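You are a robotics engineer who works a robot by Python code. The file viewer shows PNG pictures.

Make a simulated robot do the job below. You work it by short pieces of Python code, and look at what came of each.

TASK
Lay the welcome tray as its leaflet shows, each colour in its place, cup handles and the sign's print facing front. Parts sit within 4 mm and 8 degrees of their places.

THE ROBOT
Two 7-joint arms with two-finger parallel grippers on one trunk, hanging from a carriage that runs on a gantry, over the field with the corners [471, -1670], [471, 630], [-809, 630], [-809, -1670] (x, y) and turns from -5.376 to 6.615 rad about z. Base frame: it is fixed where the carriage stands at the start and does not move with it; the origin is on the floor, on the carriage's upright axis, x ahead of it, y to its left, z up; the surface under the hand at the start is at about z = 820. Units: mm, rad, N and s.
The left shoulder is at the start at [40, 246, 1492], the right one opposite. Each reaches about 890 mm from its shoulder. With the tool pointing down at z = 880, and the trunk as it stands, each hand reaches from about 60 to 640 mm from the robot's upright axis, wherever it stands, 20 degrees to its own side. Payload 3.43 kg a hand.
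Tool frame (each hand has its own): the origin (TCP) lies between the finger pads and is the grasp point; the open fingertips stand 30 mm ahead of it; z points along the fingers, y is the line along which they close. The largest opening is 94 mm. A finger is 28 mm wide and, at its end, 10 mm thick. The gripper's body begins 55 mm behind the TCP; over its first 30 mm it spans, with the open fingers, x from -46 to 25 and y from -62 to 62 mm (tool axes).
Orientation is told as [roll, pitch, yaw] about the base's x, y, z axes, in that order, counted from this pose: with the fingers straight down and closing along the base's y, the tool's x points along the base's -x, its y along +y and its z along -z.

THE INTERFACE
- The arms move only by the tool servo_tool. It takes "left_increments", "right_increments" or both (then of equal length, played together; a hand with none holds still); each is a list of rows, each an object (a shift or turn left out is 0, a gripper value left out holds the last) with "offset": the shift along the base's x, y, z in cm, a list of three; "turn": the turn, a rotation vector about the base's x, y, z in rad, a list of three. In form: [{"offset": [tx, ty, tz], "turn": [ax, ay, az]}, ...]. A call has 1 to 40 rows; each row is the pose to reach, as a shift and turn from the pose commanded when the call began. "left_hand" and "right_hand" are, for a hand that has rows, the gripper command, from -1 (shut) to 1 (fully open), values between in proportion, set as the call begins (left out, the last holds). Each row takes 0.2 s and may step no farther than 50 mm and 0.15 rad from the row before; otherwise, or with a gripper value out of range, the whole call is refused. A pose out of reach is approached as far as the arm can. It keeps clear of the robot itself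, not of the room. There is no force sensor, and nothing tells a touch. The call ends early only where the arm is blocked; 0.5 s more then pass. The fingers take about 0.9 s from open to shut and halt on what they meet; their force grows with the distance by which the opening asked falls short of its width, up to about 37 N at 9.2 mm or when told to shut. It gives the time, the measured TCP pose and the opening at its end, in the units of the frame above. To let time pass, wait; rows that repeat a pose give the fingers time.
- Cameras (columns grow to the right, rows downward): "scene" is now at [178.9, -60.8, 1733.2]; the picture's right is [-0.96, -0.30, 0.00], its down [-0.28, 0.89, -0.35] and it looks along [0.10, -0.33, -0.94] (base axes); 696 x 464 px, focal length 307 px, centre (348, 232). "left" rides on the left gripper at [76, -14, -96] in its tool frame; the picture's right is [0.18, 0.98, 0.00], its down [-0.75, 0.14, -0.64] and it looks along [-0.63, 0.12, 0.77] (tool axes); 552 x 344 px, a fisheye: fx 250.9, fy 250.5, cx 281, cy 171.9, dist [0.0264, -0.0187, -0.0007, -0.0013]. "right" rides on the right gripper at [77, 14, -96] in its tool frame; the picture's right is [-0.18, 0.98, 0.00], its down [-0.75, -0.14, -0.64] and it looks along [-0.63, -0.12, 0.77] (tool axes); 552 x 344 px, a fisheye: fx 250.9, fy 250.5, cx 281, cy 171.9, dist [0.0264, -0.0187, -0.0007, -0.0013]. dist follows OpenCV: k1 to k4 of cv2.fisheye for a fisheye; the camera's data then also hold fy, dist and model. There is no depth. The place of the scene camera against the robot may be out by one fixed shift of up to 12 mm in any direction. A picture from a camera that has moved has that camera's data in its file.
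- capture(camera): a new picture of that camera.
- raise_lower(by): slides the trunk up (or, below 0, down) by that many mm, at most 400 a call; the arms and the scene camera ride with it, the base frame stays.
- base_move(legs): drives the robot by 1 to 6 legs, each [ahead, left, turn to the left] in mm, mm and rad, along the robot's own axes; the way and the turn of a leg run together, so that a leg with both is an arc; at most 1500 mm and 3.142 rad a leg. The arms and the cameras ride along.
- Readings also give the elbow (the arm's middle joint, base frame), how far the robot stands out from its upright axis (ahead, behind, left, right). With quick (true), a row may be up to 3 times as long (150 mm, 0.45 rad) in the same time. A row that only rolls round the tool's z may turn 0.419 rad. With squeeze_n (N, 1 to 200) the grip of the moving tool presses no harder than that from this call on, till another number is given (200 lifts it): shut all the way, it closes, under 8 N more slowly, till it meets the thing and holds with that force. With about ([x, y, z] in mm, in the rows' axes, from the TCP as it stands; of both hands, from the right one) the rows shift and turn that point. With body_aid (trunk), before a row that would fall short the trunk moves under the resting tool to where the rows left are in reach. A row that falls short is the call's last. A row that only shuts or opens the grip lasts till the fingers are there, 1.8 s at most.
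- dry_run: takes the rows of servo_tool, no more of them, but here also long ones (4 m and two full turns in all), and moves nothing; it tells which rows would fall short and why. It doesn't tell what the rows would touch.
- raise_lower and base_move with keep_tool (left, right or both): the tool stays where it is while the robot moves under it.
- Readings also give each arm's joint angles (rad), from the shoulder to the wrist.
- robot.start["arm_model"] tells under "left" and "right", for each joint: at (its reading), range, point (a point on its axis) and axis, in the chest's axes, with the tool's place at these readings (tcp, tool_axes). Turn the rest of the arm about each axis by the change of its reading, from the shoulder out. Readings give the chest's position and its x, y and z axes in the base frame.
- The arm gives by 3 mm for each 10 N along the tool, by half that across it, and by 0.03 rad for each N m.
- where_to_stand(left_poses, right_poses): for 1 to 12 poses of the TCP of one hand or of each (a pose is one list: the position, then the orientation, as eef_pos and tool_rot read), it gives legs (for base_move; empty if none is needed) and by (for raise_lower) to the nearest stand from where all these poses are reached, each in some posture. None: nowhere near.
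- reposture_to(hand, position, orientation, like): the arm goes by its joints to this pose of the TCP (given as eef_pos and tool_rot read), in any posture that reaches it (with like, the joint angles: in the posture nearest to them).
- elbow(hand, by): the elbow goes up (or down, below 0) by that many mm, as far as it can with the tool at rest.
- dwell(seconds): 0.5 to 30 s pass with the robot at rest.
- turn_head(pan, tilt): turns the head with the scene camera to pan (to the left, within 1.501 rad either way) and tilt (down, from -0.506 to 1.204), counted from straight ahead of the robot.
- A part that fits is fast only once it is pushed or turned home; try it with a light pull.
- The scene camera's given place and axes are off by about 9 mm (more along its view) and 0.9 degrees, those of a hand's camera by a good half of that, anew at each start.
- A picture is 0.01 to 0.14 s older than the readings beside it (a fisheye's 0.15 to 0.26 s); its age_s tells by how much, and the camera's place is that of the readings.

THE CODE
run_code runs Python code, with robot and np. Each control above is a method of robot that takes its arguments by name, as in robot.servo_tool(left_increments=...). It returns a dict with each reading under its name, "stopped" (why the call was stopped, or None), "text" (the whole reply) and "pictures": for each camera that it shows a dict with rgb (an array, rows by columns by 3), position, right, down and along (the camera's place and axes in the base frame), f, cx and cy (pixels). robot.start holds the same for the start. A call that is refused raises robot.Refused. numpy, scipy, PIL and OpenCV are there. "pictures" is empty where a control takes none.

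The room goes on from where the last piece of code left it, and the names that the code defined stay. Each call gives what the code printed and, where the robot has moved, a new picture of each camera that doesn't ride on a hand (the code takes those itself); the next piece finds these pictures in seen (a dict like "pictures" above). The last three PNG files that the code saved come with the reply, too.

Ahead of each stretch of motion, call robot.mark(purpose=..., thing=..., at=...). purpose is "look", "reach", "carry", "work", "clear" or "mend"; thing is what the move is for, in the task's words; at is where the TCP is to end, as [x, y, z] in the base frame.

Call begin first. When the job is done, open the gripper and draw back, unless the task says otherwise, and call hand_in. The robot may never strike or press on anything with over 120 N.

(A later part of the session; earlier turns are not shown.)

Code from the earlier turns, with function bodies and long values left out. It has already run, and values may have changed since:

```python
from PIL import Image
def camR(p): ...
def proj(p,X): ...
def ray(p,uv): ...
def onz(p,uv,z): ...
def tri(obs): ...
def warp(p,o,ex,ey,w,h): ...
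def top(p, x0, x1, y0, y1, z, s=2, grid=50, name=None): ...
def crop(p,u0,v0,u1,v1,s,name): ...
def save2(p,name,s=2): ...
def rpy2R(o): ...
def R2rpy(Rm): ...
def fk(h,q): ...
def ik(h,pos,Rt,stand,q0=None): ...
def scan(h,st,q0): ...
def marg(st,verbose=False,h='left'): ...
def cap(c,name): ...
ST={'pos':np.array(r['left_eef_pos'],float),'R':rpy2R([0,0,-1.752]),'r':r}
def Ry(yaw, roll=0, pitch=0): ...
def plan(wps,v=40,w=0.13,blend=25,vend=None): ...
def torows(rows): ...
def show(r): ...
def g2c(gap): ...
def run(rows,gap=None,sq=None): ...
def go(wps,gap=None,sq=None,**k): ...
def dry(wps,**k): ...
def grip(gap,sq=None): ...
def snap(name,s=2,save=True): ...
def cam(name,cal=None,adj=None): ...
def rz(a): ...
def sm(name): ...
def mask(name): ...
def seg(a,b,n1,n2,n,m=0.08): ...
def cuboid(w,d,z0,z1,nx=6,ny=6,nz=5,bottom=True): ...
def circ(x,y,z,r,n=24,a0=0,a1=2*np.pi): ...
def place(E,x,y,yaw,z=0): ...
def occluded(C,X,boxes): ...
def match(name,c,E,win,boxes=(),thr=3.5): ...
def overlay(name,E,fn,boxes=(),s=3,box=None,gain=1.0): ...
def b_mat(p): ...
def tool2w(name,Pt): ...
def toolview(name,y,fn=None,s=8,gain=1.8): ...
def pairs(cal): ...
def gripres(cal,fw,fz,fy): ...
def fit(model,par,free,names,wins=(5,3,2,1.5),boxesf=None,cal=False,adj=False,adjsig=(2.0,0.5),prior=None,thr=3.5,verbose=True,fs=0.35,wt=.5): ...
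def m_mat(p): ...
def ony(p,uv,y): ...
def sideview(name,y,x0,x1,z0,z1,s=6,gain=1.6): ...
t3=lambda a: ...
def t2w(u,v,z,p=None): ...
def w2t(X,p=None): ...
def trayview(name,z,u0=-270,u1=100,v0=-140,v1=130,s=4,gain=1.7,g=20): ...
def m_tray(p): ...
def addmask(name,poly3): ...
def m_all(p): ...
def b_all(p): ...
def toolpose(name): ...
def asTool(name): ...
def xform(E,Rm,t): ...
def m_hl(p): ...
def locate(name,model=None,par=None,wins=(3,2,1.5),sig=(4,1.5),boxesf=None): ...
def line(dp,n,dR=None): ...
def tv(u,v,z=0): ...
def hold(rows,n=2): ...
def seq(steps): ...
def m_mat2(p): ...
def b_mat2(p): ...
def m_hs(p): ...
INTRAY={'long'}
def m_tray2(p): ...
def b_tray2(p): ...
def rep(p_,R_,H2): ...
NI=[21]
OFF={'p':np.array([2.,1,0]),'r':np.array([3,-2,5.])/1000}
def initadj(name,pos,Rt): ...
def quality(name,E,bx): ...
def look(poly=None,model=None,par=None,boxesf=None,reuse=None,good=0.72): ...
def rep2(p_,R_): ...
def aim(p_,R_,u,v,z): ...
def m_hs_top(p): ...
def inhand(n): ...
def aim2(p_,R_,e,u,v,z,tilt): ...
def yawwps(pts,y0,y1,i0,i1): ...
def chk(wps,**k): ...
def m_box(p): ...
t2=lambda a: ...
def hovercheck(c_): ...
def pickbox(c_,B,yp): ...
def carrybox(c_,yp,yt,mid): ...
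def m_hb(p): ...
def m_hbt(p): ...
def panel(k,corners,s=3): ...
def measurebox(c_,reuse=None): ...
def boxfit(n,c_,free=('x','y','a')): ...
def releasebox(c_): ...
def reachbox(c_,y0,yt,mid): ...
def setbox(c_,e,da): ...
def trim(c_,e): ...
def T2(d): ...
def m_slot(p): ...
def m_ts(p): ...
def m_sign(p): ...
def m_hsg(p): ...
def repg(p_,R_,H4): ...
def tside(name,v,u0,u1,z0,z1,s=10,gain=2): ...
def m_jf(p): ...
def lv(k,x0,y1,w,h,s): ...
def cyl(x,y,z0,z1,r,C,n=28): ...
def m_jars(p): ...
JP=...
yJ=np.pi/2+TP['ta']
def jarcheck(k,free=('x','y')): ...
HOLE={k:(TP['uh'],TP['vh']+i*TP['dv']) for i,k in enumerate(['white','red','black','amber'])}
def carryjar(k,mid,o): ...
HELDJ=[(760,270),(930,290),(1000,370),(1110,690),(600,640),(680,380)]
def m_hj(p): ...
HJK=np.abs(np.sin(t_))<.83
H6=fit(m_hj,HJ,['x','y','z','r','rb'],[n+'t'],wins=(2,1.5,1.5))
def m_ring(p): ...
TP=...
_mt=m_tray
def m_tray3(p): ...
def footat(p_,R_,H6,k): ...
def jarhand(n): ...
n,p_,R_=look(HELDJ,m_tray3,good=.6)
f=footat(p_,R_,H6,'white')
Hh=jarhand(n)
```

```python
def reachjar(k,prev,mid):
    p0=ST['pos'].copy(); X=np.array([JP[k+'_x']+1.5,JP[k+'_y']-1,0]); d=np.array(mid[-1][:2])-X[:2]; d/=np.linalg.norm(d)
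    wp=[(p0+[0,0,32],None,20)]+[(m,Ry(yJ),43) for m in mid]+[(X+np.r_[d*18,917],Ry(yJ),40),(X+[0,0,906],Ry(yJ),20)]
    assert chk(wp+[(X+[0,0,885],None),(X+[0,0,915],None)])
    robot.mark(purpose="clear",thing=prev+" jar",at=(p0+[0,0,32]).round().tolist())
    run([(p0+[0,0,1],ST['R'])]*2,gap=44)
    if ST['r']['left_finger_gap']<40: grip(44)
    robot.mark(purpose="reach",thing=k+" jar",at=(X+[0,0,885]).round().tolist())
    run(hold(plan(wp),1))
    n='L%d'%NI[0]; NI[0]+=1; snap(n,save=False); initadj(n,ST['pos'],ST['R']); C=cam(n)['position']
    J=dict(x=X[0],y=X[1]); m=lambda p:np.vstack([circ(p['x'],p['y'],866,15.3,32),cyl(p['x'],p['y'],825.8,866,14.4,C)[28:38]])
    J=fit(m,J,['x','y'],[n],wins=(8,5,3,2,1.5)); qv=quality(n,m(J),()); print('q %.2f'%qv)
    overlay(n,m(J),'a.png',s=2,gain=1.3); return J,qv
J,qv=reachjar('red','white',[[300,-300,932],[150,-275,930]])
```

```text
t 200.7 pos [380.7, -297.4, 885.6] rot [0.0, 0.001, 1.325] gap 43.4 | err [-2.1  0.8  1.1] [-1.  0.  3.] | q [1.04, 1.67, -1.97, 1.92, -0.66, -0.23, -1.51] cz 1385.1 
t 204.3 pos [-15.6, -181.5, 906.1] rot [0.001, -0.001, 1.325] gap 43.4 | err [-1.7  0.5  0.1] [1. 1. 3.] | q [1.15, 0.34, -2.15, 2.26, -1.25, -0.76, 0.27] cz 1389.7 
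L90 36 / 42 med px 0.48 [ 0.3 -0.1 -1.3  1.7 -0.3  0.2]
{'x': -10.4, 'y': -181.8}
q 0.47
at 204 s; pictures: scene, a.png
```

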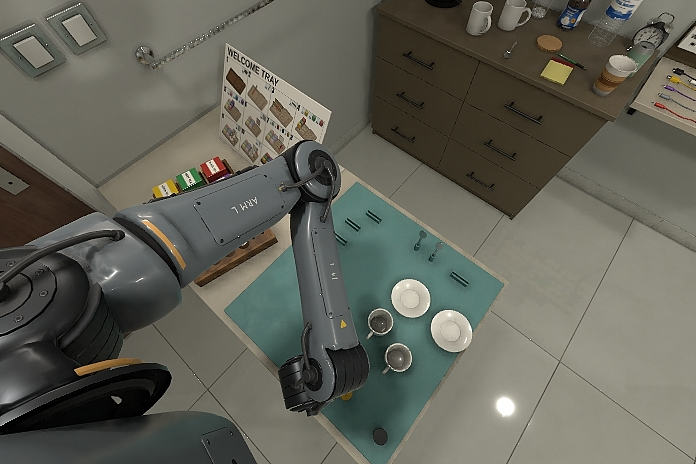

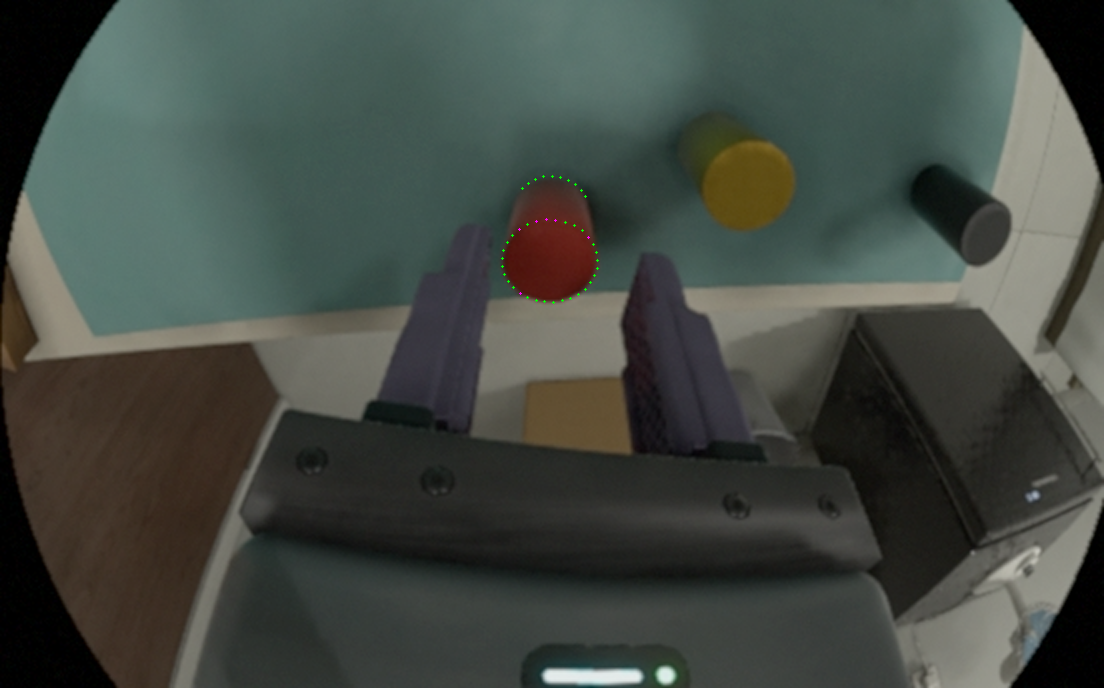

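```python
def m_hj2(p):
    q=dict(p); q['zb']=p['z']+40.3; return m_hj(q)
def pickjar(k,J):
    global H6
    go([([J['x'],J['y'],885],None,12)])
    grip(0,sq=25); n='L%d'%NI[0]; NI[0]+=1; snap(n,save=False); assert 26.5<ST['r']['left_finger_gap']<30.5
    H6=dict(x=0,y=0.2,z=18.7,r=15.3,zb=59,rb=14.3,dx=0)
    H6=fit(m_hj2,H6,['x','z'],[asTool(n)],wins=(4,3,2,1.5),prior={'z':(18.7,.6)}); H6['zb']=H6['z']+40.3
def alignjar(k):
    global H6
    n,p_,R_=look(HELDJ,m_tray3,good=.62)
    H7=fit(m_hj2,H6,['x','z'],[asTool(n)],wins=(2,1.5),prior={'z':(H6['z'],.4)}); H7['zb']=H7['z']+40.3
    overlay(n+'t',m_hj(H7),'b.png',s=5,box=(200,50,370,210),gain=1.6)
    if abs(H7['x']-H6['x'])<0.8: H6=H7
    f=footat(p_,R_,H6,k); assert abs(f[0]-HOLE[k][0])<5 and abs(f[1]-HOLE[k][1])<5
    run(hold(seq([(tv(HOLE[k][0]-f[0],HOLE[k][1]-f[1]+.2,853.4-f[2]),2)]),2))
    n,p_,R_=look(HELDJ,m_tray3,good=.62); f=footat(p_,R_,H6,k)
    Image.fromarray(trayview(n,851.6,-250,-190,int(HOLE[k][1])-30,int(HOLE[k][1])+15,s=12,g=5)).save('a.png'); return f
def seatjar(k,f):
    robot.mark(purpose="work",thing=k+" jar",at=t2w(*HOLE[k],887).round().tolist())
    du,dv=HOLE[k][0]-f[0],HOLE[k][1]+.2-f[1]
    run(hold(seq([(tv(du,dv,-.7),1),([0,0,848.3-f[2]+.7],2)]),2))
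    n,p_,R_=look(HELDJ,m_tray3,good=.62); f=footat(p_,R_,H6,k); Hh=jarhand(n)
    assert f[2]<850 and abs(Hh['x']-H6['x'])<.6
    run(hold(seq([([0,0,834-f[2]],2),([0,0,-7.5],2)]),2))
    n,p_,R_=look(HELDJ,m_tray3,good=.62); f=footat(p_,R_,H6,k); Hh=jarhand(n)
    overlay(n,None,'a.png',s=2,gain=1.4); return f
pickjar('red',J)
def carryjar(k,mid,o):
    robot.mark(purpose="carry",thing=k+" jar",at=t2w(*HOLE[k],887).round().tolist())
    p0=ST['pos'].copy(); tg=t2w(*HOLE[k],0)-o*[1,1,0]-Ry(yJ)@[H6['x'],0,0]
    wp=[(p0+[0,0,22],None,15)]+[(m,Ry(yJ),42) for m in mid]+[(tg+[-10,0,945],Ry(yJ),40),(tg+[0,0,917],Ry(yJ),18)]
    assert chk(wp); run(hold(plan(wp),1)); OFF['p']=o.copy(); OFF['r']=np.array([0,0,.004])
OJ=np.array([-0.7,-1.2,0])
carryjar('red',[[40,-225,925],[170,-275,942]],OJ); f=alignjar('red')
```

```text
t 205.6 pos [-11.4, -181.3, 885.0] rot [0.0, 0.0, 1.324] gap 43.4 | err [-1.   0.5  0. ] [0. 0. 2.] | q [1.11, 0.37, -2.18, 2.21, -1.17, -0.8, 0.17] cz 1389.7 
t 206.9 pos [-11.5, -181.3, 885.2] rot [0.0, 0.0, 1.324] gap 28.4 | err [-1.1  0.5  0.2] [0. 0. 2.] | q [1.11, 0.37, -2.18, 2.21, -1.17, -0.8, 0.17] cz 1389.7 
L91t 48 / 55 med px 0.37 
{'x': -1.5, 'z': 19.5}
t 210.5 pos [390.4, -257.2, 918.2] rot [0.0, 0.0, 1.324] gap 28.4 | err [-2.4  0.2  1.2] [0. 0. 2.] | q [1.25, 1.86, -2.13, 2.04, -0.73, -0.26, -1.6] cz 1387.8 
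L92 q 0.67 tool [ 390.7 -259.   917.1] rp [ 0.4 -1.5] yaw 1.3306 | -cmd [-2.1 -1.5  0.1] [1.5 0.1 8.8]
L92t 49 / 55 med px 0.22 
{'x': -1.6, 'z': 19.6}
foot [-222.6    5.6  857.2] off -1.5 -0.5
t 211.4 pos [393.3, -257.4, 914.3] rot [0.0, 0.0, 1.324] gap 28.4 | err [-1.1 -0.2  1.1] [0. 0. 2.] | q [1.25, 1.85, -2.14, 2.02, -0.72, -0.26, -1.61] cz 1387.8 
L93 q 0.64 tool [ 393.5 -258.9  913.4] rp [ 0.6 -0.5] yaw 1.3293 | -cmd [-0.9 -1.8  0.2] [0.7 0.4 7.5]
foot [-219.9    6.3  853.5] off 1.2 0.2
at 211 s; pictures: scene, b.png, a.png
```

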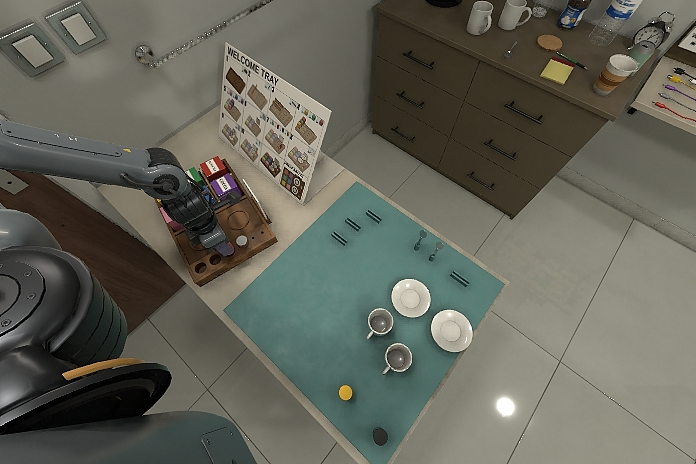

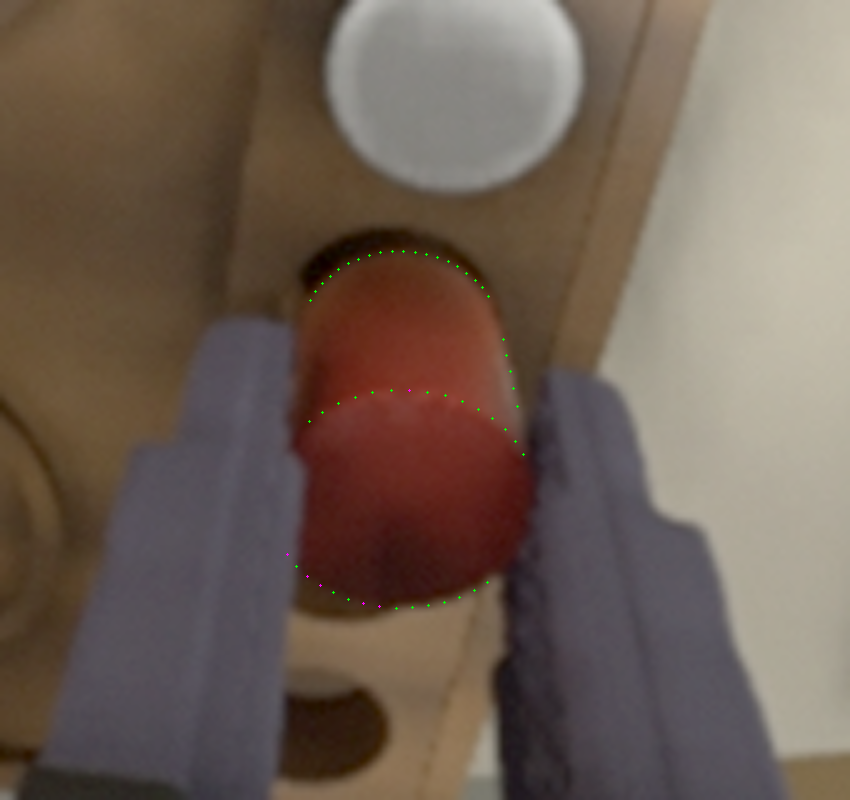

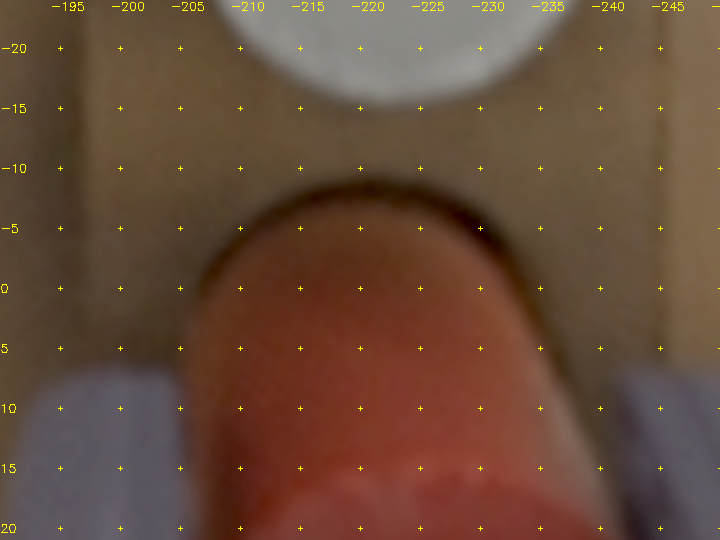

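```python
def seatjar(k,f):
    robot.mark(purpose="work",thing=k+" jar",at=t2w(*HOLE[k],887).round().tolist())
    du,dv=HOLE[k][0]-f[0],HOLE[k][1]+.2-f[1]
    run(hold(seq([(tv(du,dv,-.3),1),([0,0,-.7],1),([0,0,848.3-f[2]+1],2)]),2))
    n,p_,R_=look(HELDJ,m_tray3,good=.62); f=footat(p_,R_,H6,k); Hh=jarhand(n)
    assert f[2]<850 and abs(Hh['x']-H6['x'])<.6
    run(hold(seq([([0,0,834-f[2]],2),([0,0,-7.5],2)]),2))
    n,p_,R_=look(HELDJ,m_tray3,good=.62); f=footat(p_,R_,H6,k); Hh=jarhand(n)
    overlay(n,None,'b.png',s=2,gain=1.4); return f
f=seatjar('red',f)
```

```text
t 212.7 pos [390.4, -257.6, 907.9] rot [0.0, 0.0, 1.324] gap 28.4 | err [-2.8 -0.7 -0. ] [0. 0. 2.] | q [1.24, 1.83, -2.15, 2.02, -0.7, -0.26, -1.61] cz 1387.8 
L94 q 0.63 tool [ 391.6 -258.3  908.1] rp [ 1.  -0.8] yaw 1.3302 | -cmd [-1.6 -1.4  0.2] [1.1 0.8 8.4]
foot [-221.9    6.5  848.2] off -0.8 0.4
in hand dx 0.05 dy 0.03
t 214.0 pos [389.9, -256.4, 888.4] rot [0.002, 0.002, 1.324] gap 28.4 | err [-3.3  0.5  2.2] [-1.  2.  2.] | q [1.22, 1.77, -2.2, 1.97, -0.61, -0.26, -1.6] cz 1387.8 
L95 q 0.64 tool [ 392.  -258.2  887.3] rp [2.2 0.6] yaw 1.3299 | -cmd [-1.3 -1.3  1. ] [-0.   2.3  8.1]
foot [-221.7    6.6  827.4] off -0.6 0.5
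in hand dx -0.03 dy 0.17
at 214 s; pictures: scene, b.png
```

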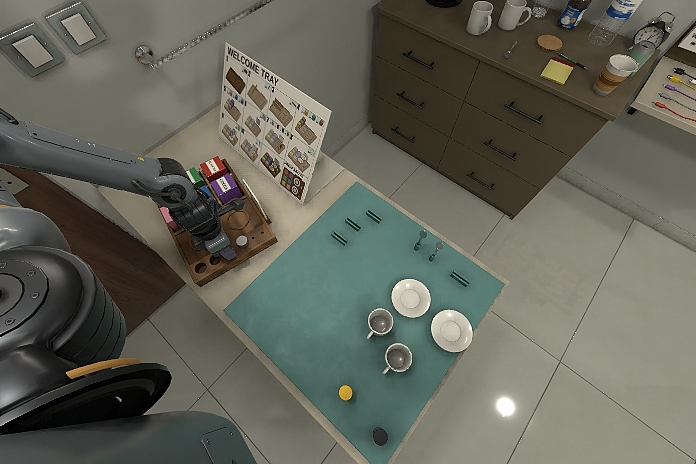

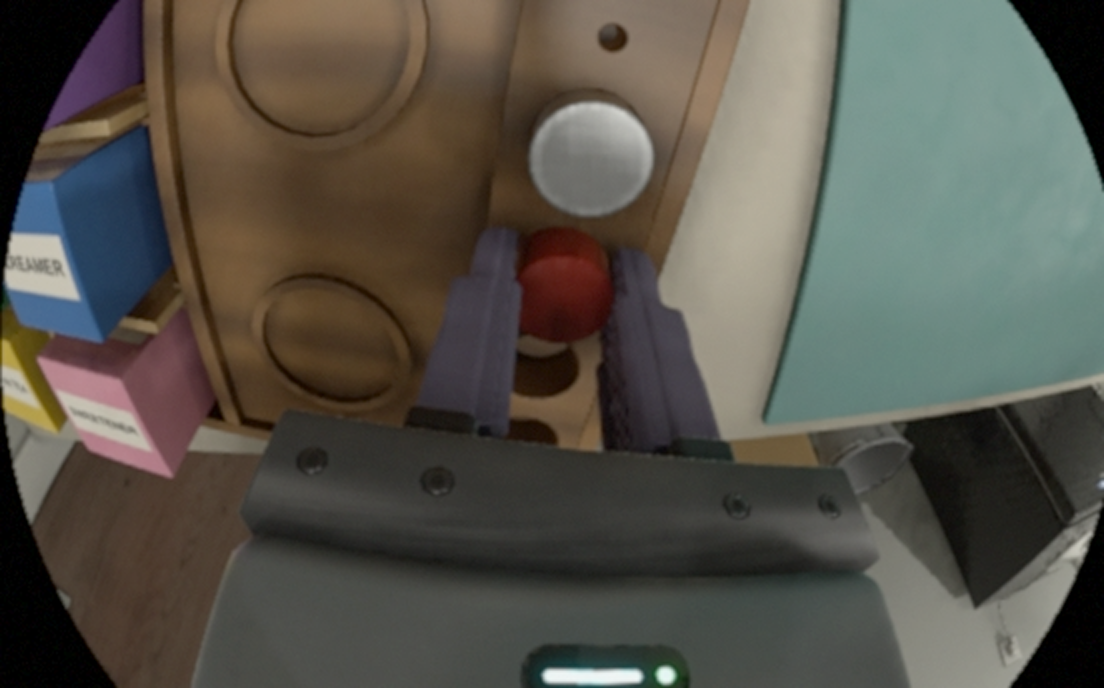

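```python
for k,uv in [('black',(987,233)),('amber',(748,184))]:
    X=onz(cam('L90'),t2(uv),866); print(k,X); JP[k+'_x'],JP[k+'_y']=X[0]-1.5,X[1]+1
J,qv=reachjar('black','red',[[300,-275,934],[150,-270,934],[-40,-225,930]])
```

```text
black [-182.5 -192.1  866. ]
amber [ -72.6 -206.6  866. ]
t 214.7 pos [390.0, -256.4, 888.3] rot [0.002, 0.002, 1.324] gap 43.6 | err [-3.2  0.5  1.1] [-1.  2.  2.] | q [1.22, 1.77, -2.2, 1.97, -0.61, -0.26, -1.6] cz 1387.7 
t 218.8 pos [-185.6, -192.7, 907.3] rot [0.002, 0.0, 1.324] gap 43.6 | err [-3.1 -0.6  1.3] [0. 2. 2.] | q [1.24, -0.14, -2.08, 1.86, -1.22, -0.44, 0.37] cz 1390.0 
L96 40 / 42 med px 0.40 [ 2.4 -2.1 -1.1  1.2  0.1  0.3]
{'x': -180.9, 'y': -189.9}
q 0.52
at 219 s; pictures: scene, a.png
```

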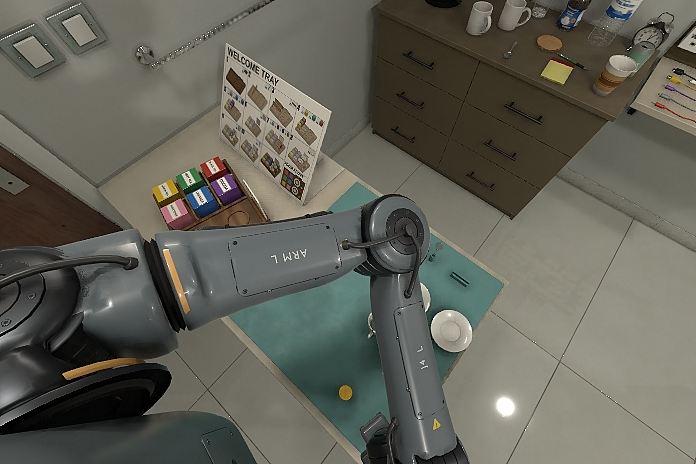

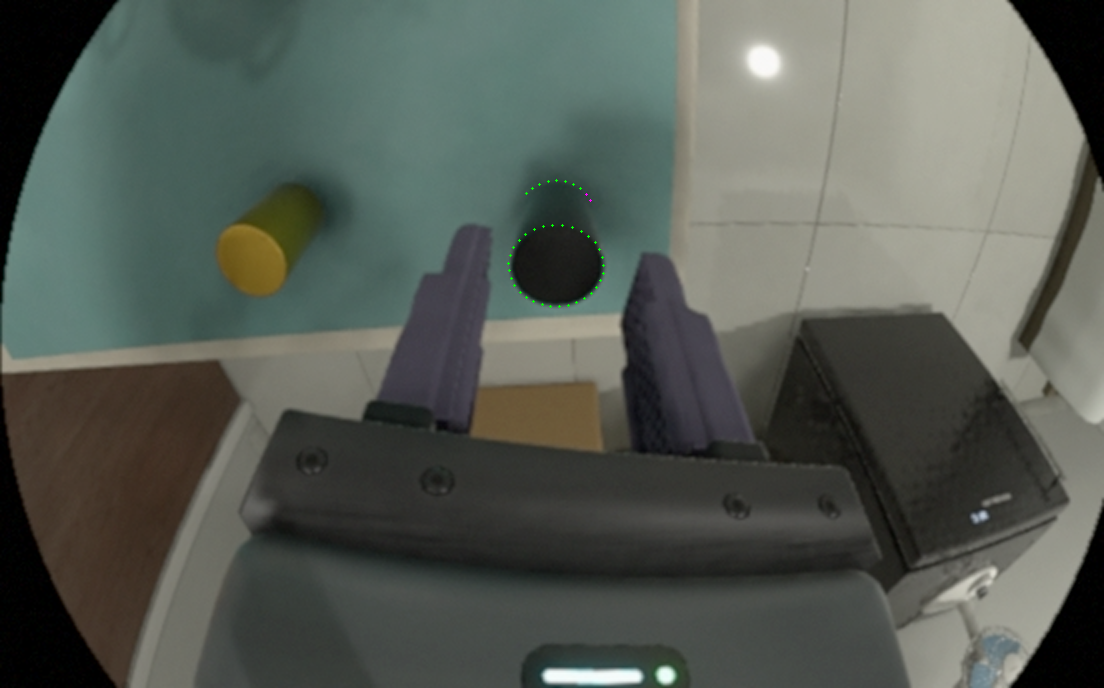

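```python
_b2=b_tray2
def b_tray2(p):
    B=_b2(p)
    for k in HOLE:
        if 'j'+k in INTRAY: B.append((*t2w(*HOLE[k],0,p)[:2],p['ta'],36,36,845,869))
    return B
INTRAY|={'jwhite','jred'}
def alignjar(k):
    global H6
    n,p_,R_=look(HELDJ,m_tray3,good=.62)
    H7=fit(m_hj2,H6,['x','z'],[asTool(n)],wins=(2,1.5),prior={'z':(H6['z'],.4)}); H7['zb']=H7['z']+40.3
    overlay(n,m_tray3(TP),'b.png',b_tray2(TP),s=2,gain=1.6)
    if abs(H7['x']-H6['x'])<0.8: H6=H7
    f=footat(p_,R_,H6,k); assert abs(f[0]-HOLE[k][0])<5 and abs(f[1]-HOLE[k][1])<5
    run(hold(seq([(tv((HOLE[k][0]-f[0])*.75,(HOLE[k][1]-f[1]+.2)*.75,853.4-f[2]),2)]),2))
    n,p_,R_=look(HELDJ,m_tray3,good=.62); f=footat(p_,R_,H6,k)
    Image.fromarray(trayview(n,851.6,-250,-190,int(HOLE[k][1])-30,int(HOLE[k][1])+15,s=12,g=5,gain=2.2)).save('a.png'); return f
pickjar('black',J); OJ=np.array([-1.5,-1.3,0])
carryjar('black',[[-155,-210,942],[0,-245,945],[170,-270,945]],OJ); f=alignjar('black')
```

```text
t 219.9 pos [-183.0, -190.1, 885.9] rot [0.002, 0.002, 1.324] gap 43.6 | err [-2.1 -0.2  0.9] [-1.  2.  2.] | q [1.21, -0.14, -2.12, 1.82, -1.18, -0.47, 0.33] cz 1390.0 
t 221.3 pos [-183.0, -190.1, 885.9] rot [0.002, 0.002, 1.324] gap 28.3 | err [-2.1 -0.2  0.9] [-1.  2.  2.] | q [1.21, -0.14, -2.12, 1.82, -1.18, -0.47, 0.33] cz 1390.0 
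L97t 43 / 55 med px 0.26 
{'x': 0.4, 'z': 19.3}
t 225.6 pos [401.7, -214.2, 917.0] rot [0.004, 0.001, 1.325] gap 28.3 | err [-2.7  0.6  0. ] [0. 4. 3.] | q [1.23, 1.96, -2.19, 2.06, -0.65, -0.26, -1.71] cz 1389.7 
L98 q 0.70 tool [ 401.8 -215.   918.9] rp [-0.1  0.1] yaw 1.3275 | -cmd [-2.7 -0.2  1.9] [-0.1 -0.1  5.7]
L98t 44 / 55 med px 0.20 
{'x': 0.5, 'z': 19.4}
foot [-222.7   48.8  859.2] off -1.6 0.7
t 226.5 pos [403.3, -215.1, 910.9] rot [0.002, 0.001, 1.325] gap 28.3 | err [-2.2  0.4 -0.3] [-0.  2.  3.] | q [1.23, 1.94, -2.21, 2.05, -0.63, -0.26, -1.71] cz 1389.7 
L99 q 0.75 tool [ 403.7 -215.8  910.4] rp [-1.  -0.3] yaw 1.3284 | -cmd [-1.8 -0.4 -0.8] [ 0.1 -1.   6.6]
foot [-220.6   48.5  850.7] off 0.5 0.4
at 227 s; pictures: scene, b.png, a.png
```

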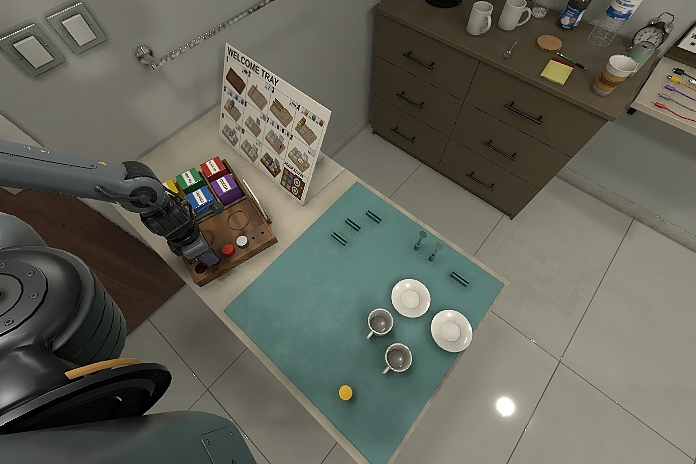

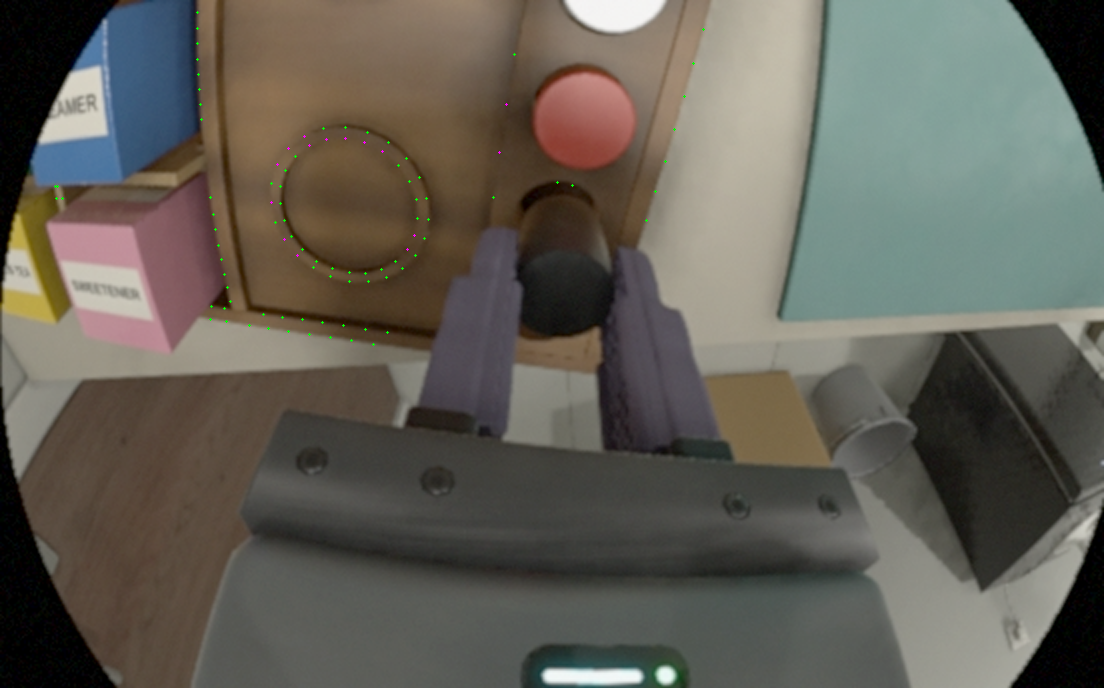

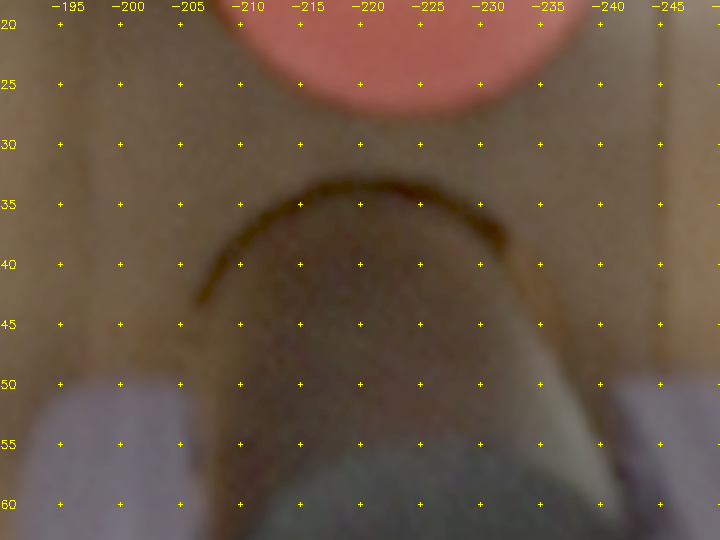

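```python
import inspect
f=seatjar('black',f); print(f, ST['r']['left_eef_pos'] if 'left_eef_pos' in ST['r'] else ST['r'].keys(), ST['pos'])
```

```text
t 227.8 pos [401.9, -215.4, 909.6] rot [0.002, 0.001, 1.325] gap 28.3 | err [-3.   0.1  0.8] [-0.  2.  3.] | q [1.23, 1.93, -2.22, 2.04, -0.62, -0.27, -1.71] cz 1389.7 
L100 q 0.75 tool [ 402.6 -216.5  908.4] rp [ 0.3 -0.3] yaw 1.3287 | -cmd [-2.3 -1.  -0.4] [0.4 0.2 6.9]
foot [-221.4   47.6  848.7] off -0.4 -0.5
in hand dx 0.08 dy -0.13
t 229.2 pos [404.2, -215.0, 888.8] rot [0.002, -0.001, 1.325] gap 28.3 | err [-0.7  0.5  2.2] [1. 2. 3.] | q [1.1, 1.83, -2.21, 1.99, -0.49, -0.25, -1.67] cz 1390.9 
L101 q 0.78 tool [ 404.  -216.2  887.2] rp [0.2 0.2] yaw 1.3282 | -cmd [-0.9 -0.7  0.6] [-0.1  0.3  6.4]
foot [-220.2   48.2  827.5] off 0.9 0.1
in hand dx -0.17 dy 0.05
[-220.2   48.2  827.5] [404.2, -215.0, 888.8] [ 404.9 -215.5  886.6]
at 229 s; pictures: scene, b.png
```

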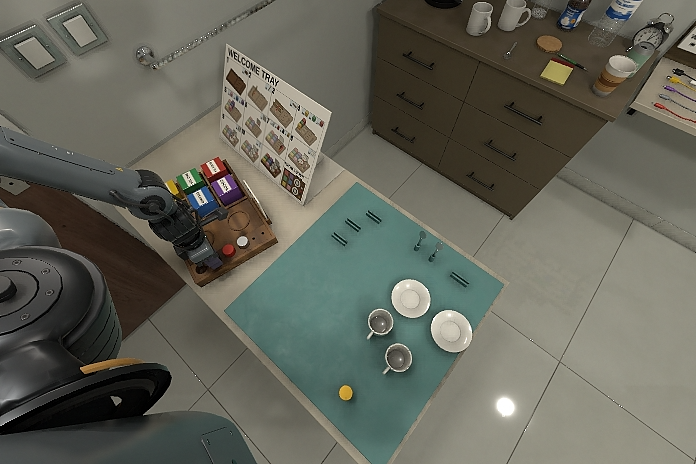

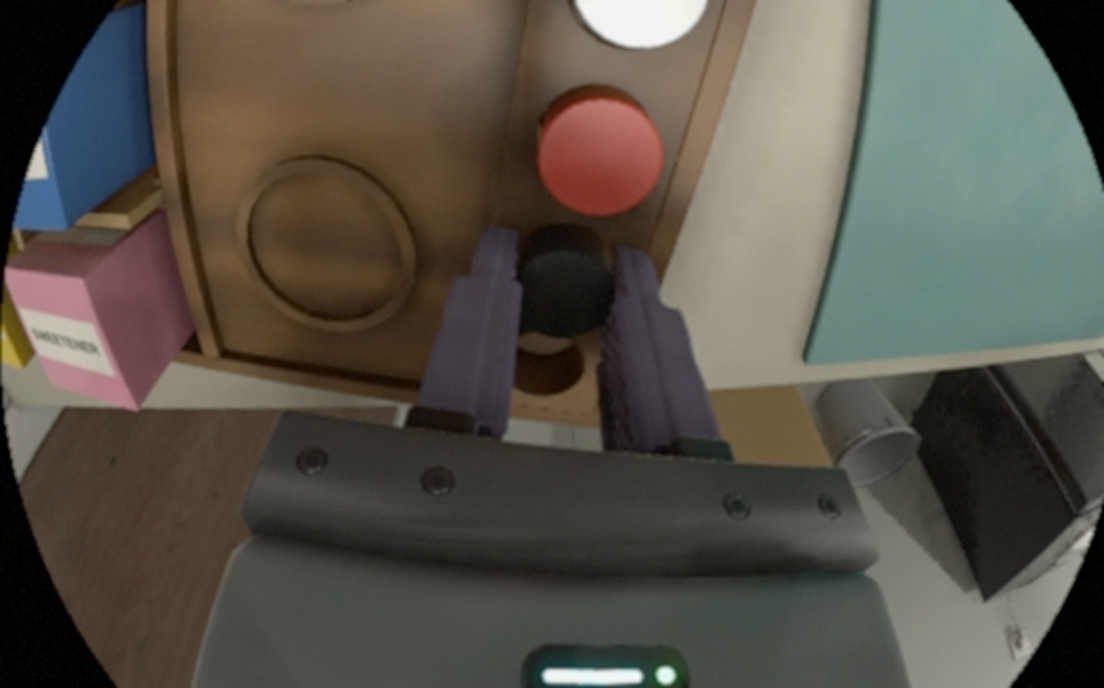

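```python
INTRAY.add('jblack')
J,qv=reachjar('amber','black',[[300,-255,934],[150,-270,934],[20,-242,928]]); print(J,qv)
```

```text
t 229.9 pos [402.6, -214.5, 886.6] rot [0.002, 0.0, 1.319] gap 44.2 | err [-2.3  1.  -1. ] [ 0.  2. -3.] | q [1.1, 1.83, -2.2, 1.99, -0.49, -0.25, -1.68] cz 1390.7 
t 233.6 pos [-75.0, -205.6, 906.4] rot [0.002, 0.0, 1.319] gap 44.2 | err [-2.4  1.   0.4] [ 0.  2. -3.] | q [1.19, 0.21, -2.08, 2.13, -1.25, -0.62, 0.28] cz 1388.6 
L102 41 / 42 med px 0.25 [ 0.6 -0.4  4.   2.8 -1.6  0.2]
{'x': -72.2, 'y': -205.9}
q 0.72
{'x': np.float64(-72.22679153751442), 'y': np.float64(-205.86713201724933)} 0.7238888859247877
at 234 s; pictures: scene, a.png
```

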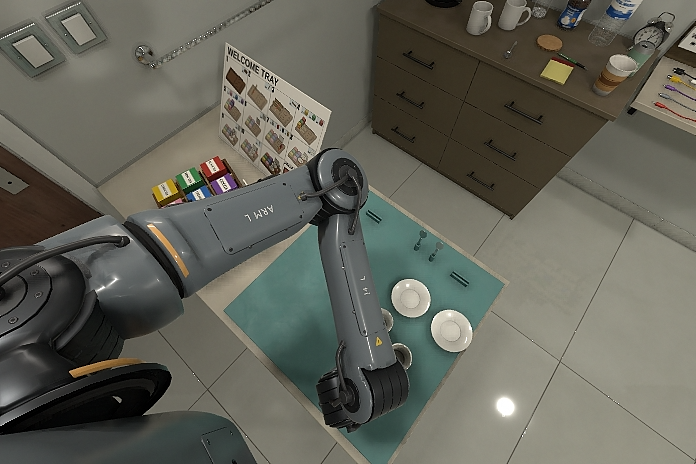

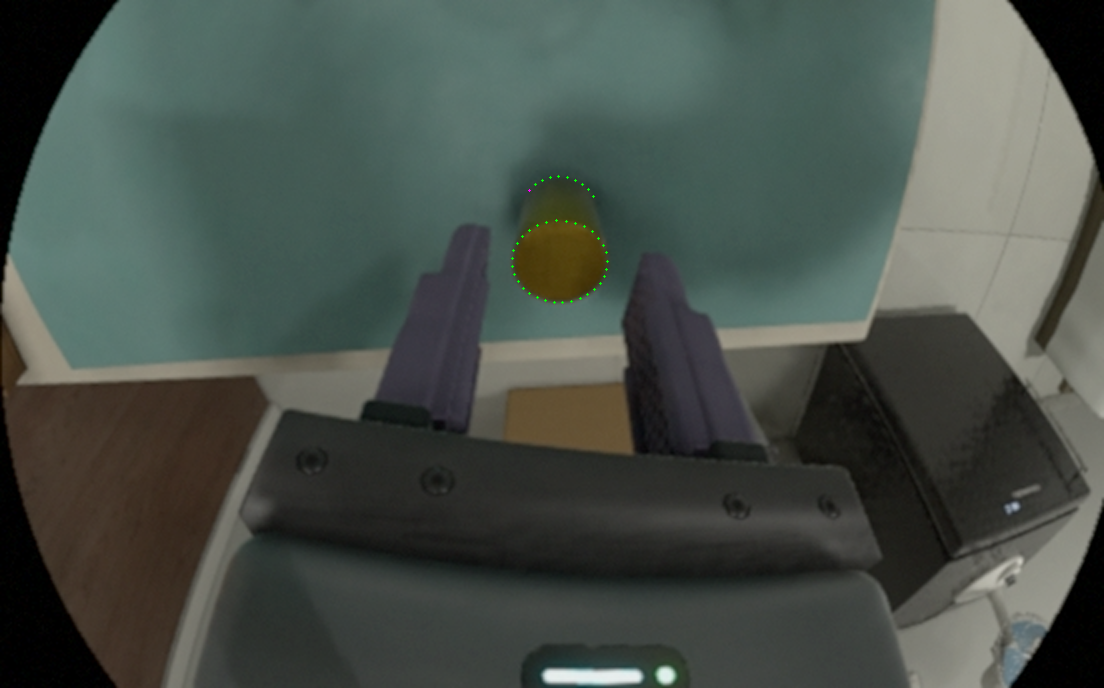

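```python
pickjar('amber',J); print(H6)
carryjar('amber',[[20,-242,936],[170,-270,945],[310,-235,945]],OJ)
f=alignjar('amber')
```

```text
t 234.7 pos [-74.3, -205.7, 884.3] rot [0.002, 0.0, 1.319] gap 44.2 | err [-2.1  0.2 -0.7] [ 0.  2. -3.] | q [1.15, 0.22, -2.11, 2.07, -1.2, -0.65, 0.21] cz 1388.6 
t 235.9 pos [-74.4, -205.7, 884.3] rot [0.002, 0.0, 1.319] gap 28.6 | err [-2.2  0.2 -0.7] [ 0.  2. -3.] | q [1.15, 0.22, -2.11, 2.07, -1.2, -0.65, 0.2] cz 1388.6 
L103t 48 / 55 med px 0.17 
{'x': -1.0, 'z': 19.0}
{'x': np.float64(-1.0309113001943626), 'y': 0.2, 'z': np.float64(18.95888462879687), 'r': 15.3, 'zb': np.float64(59.258884628796864), 'rb': 14.3, 'dx': 0}
t 239.9 pos [413.8, -174.2, 917.3] rot [0.002, 0.0, 1.319] gap 28.6 | err [-0.6  1.3  0.3] [ 0.  2. -3.] | q [1.21, 2.06, -2.24, 2.08, -0.59, -0.26, -1.82] cz 1388.3 
L104 q 0.75 tool [ 413.1 -176.8  917.3] rp [ 0.2 -2.9] yaw 1.3231 | -cmd [-1.3 -1.3  0.3] [ 2.9 -0.5  1.3]
L104t 54 / 55 med px 0.17 
{'x': -1.2, 'z': 19.1}
foot [-221.1   90.4  858. ] off -0.0 0.3
t 240.8 pos [412.7, -175.4, 912.3] rot [0.002, 0.0, 1.319] gap 28.6 | err [-1.7  0.2 -0.1] [ 0.  2. -3.] | q [1.22, 2.04, -2.26, 2.07, -0.58, -0.26, -1.82] cz 1388.3 
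L105 q 0.77 tool [ 412.4 -176.9  912.3] rp [ 0.4 -3.1] yaw 1.3228 | -cmd [-2.1 -1.3 -0.1] [ 3.2 -0.4  1. ]
foot [-221.8   90.2  852.9] off -0.8 0.1
at 241 s; pictures: scene, b.png, a.png
```

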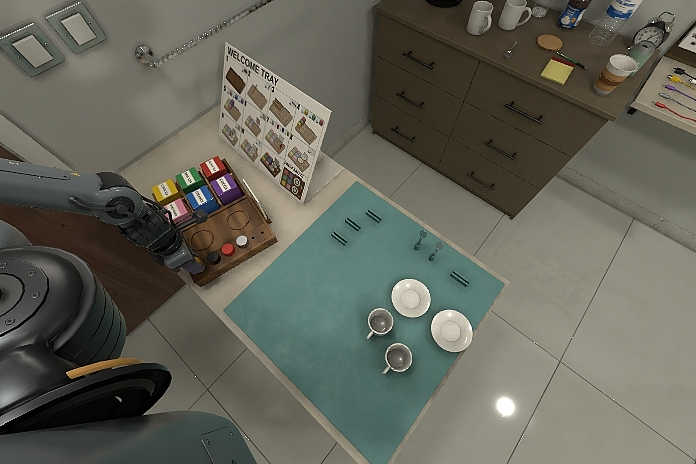

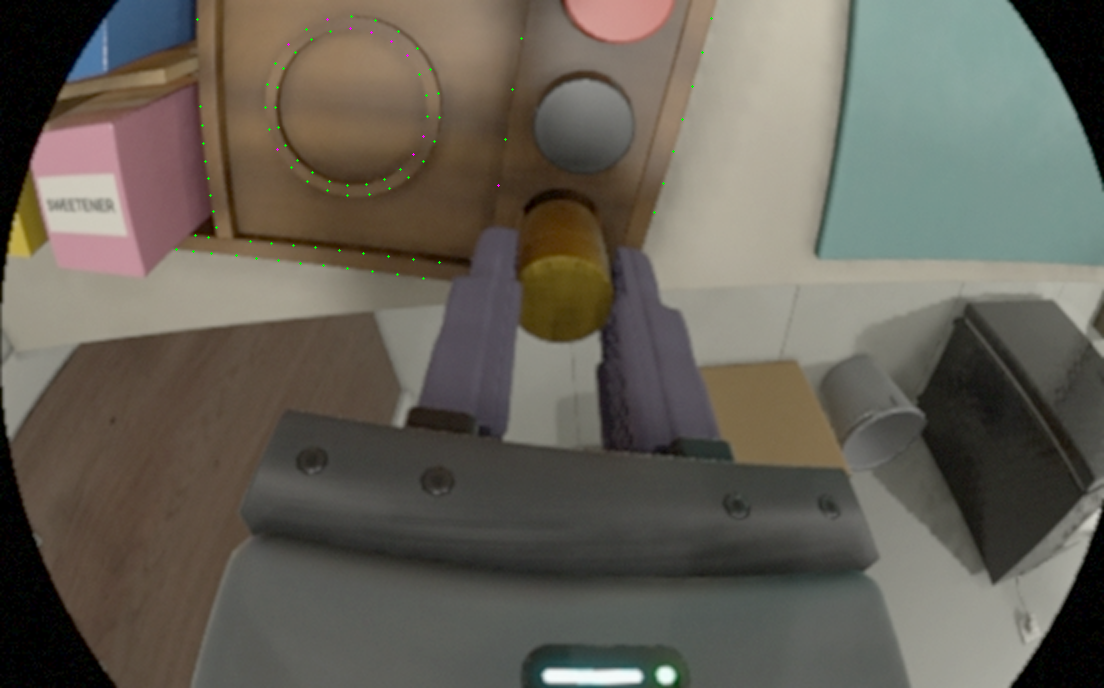

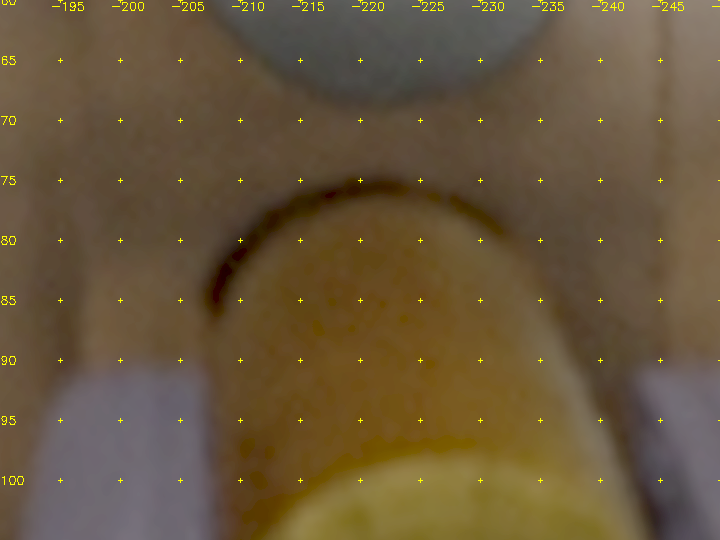

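```python
f=seatjar('amber',f); print(f)
```

```text
t 242.1 pos [412.5, -175.0, 908.5] rot [0.002, 0.0, 1.319] gap 28.6 | err [-2.7  0.7  0.7] [ 0.  2. -3.] | q [1.22, 2.03, -2.28, 2.06, -0.56, -0.26, -1.82] cz 1388.3 
L106 q 0.76 tool [ 413.5 -176.3  907.4] rp [ 0.4 -3.7] yaw 1.3229 | -cmd [-1.7 -0.6 -0.4] [ 3.7 -0.5  1.1]
foot [-220.9   91.1  848.1] off 0.2 1.0
in hand dx 0.05 dy 0.30
t 243.4 pos [411.7, -174.7, 886.4] rot [0.003, 0.0, 1.319] gap 28.6 | err [-3.5  1.   0.2] [ 1.  3. -3.] | q [1.12, 1.91, -2.31, 2.0, -0.42, -0.25, -1.78] cz 1389.9 
L107 q 0.80 tool [ 412.8 -176.1  887.4] rp [ 0.9 -3. ] yaw 1.3237 | -cmd [-2.4 -0.4  1.1] [3.1 0.2 1.9]
foot [-221.6   91.1  828. ] off -0.5 1.0
in hand dx -0.05 dy 0.28
[-221.6   91.1  828. ]
at 243 s; pictures: scene, b.png
```

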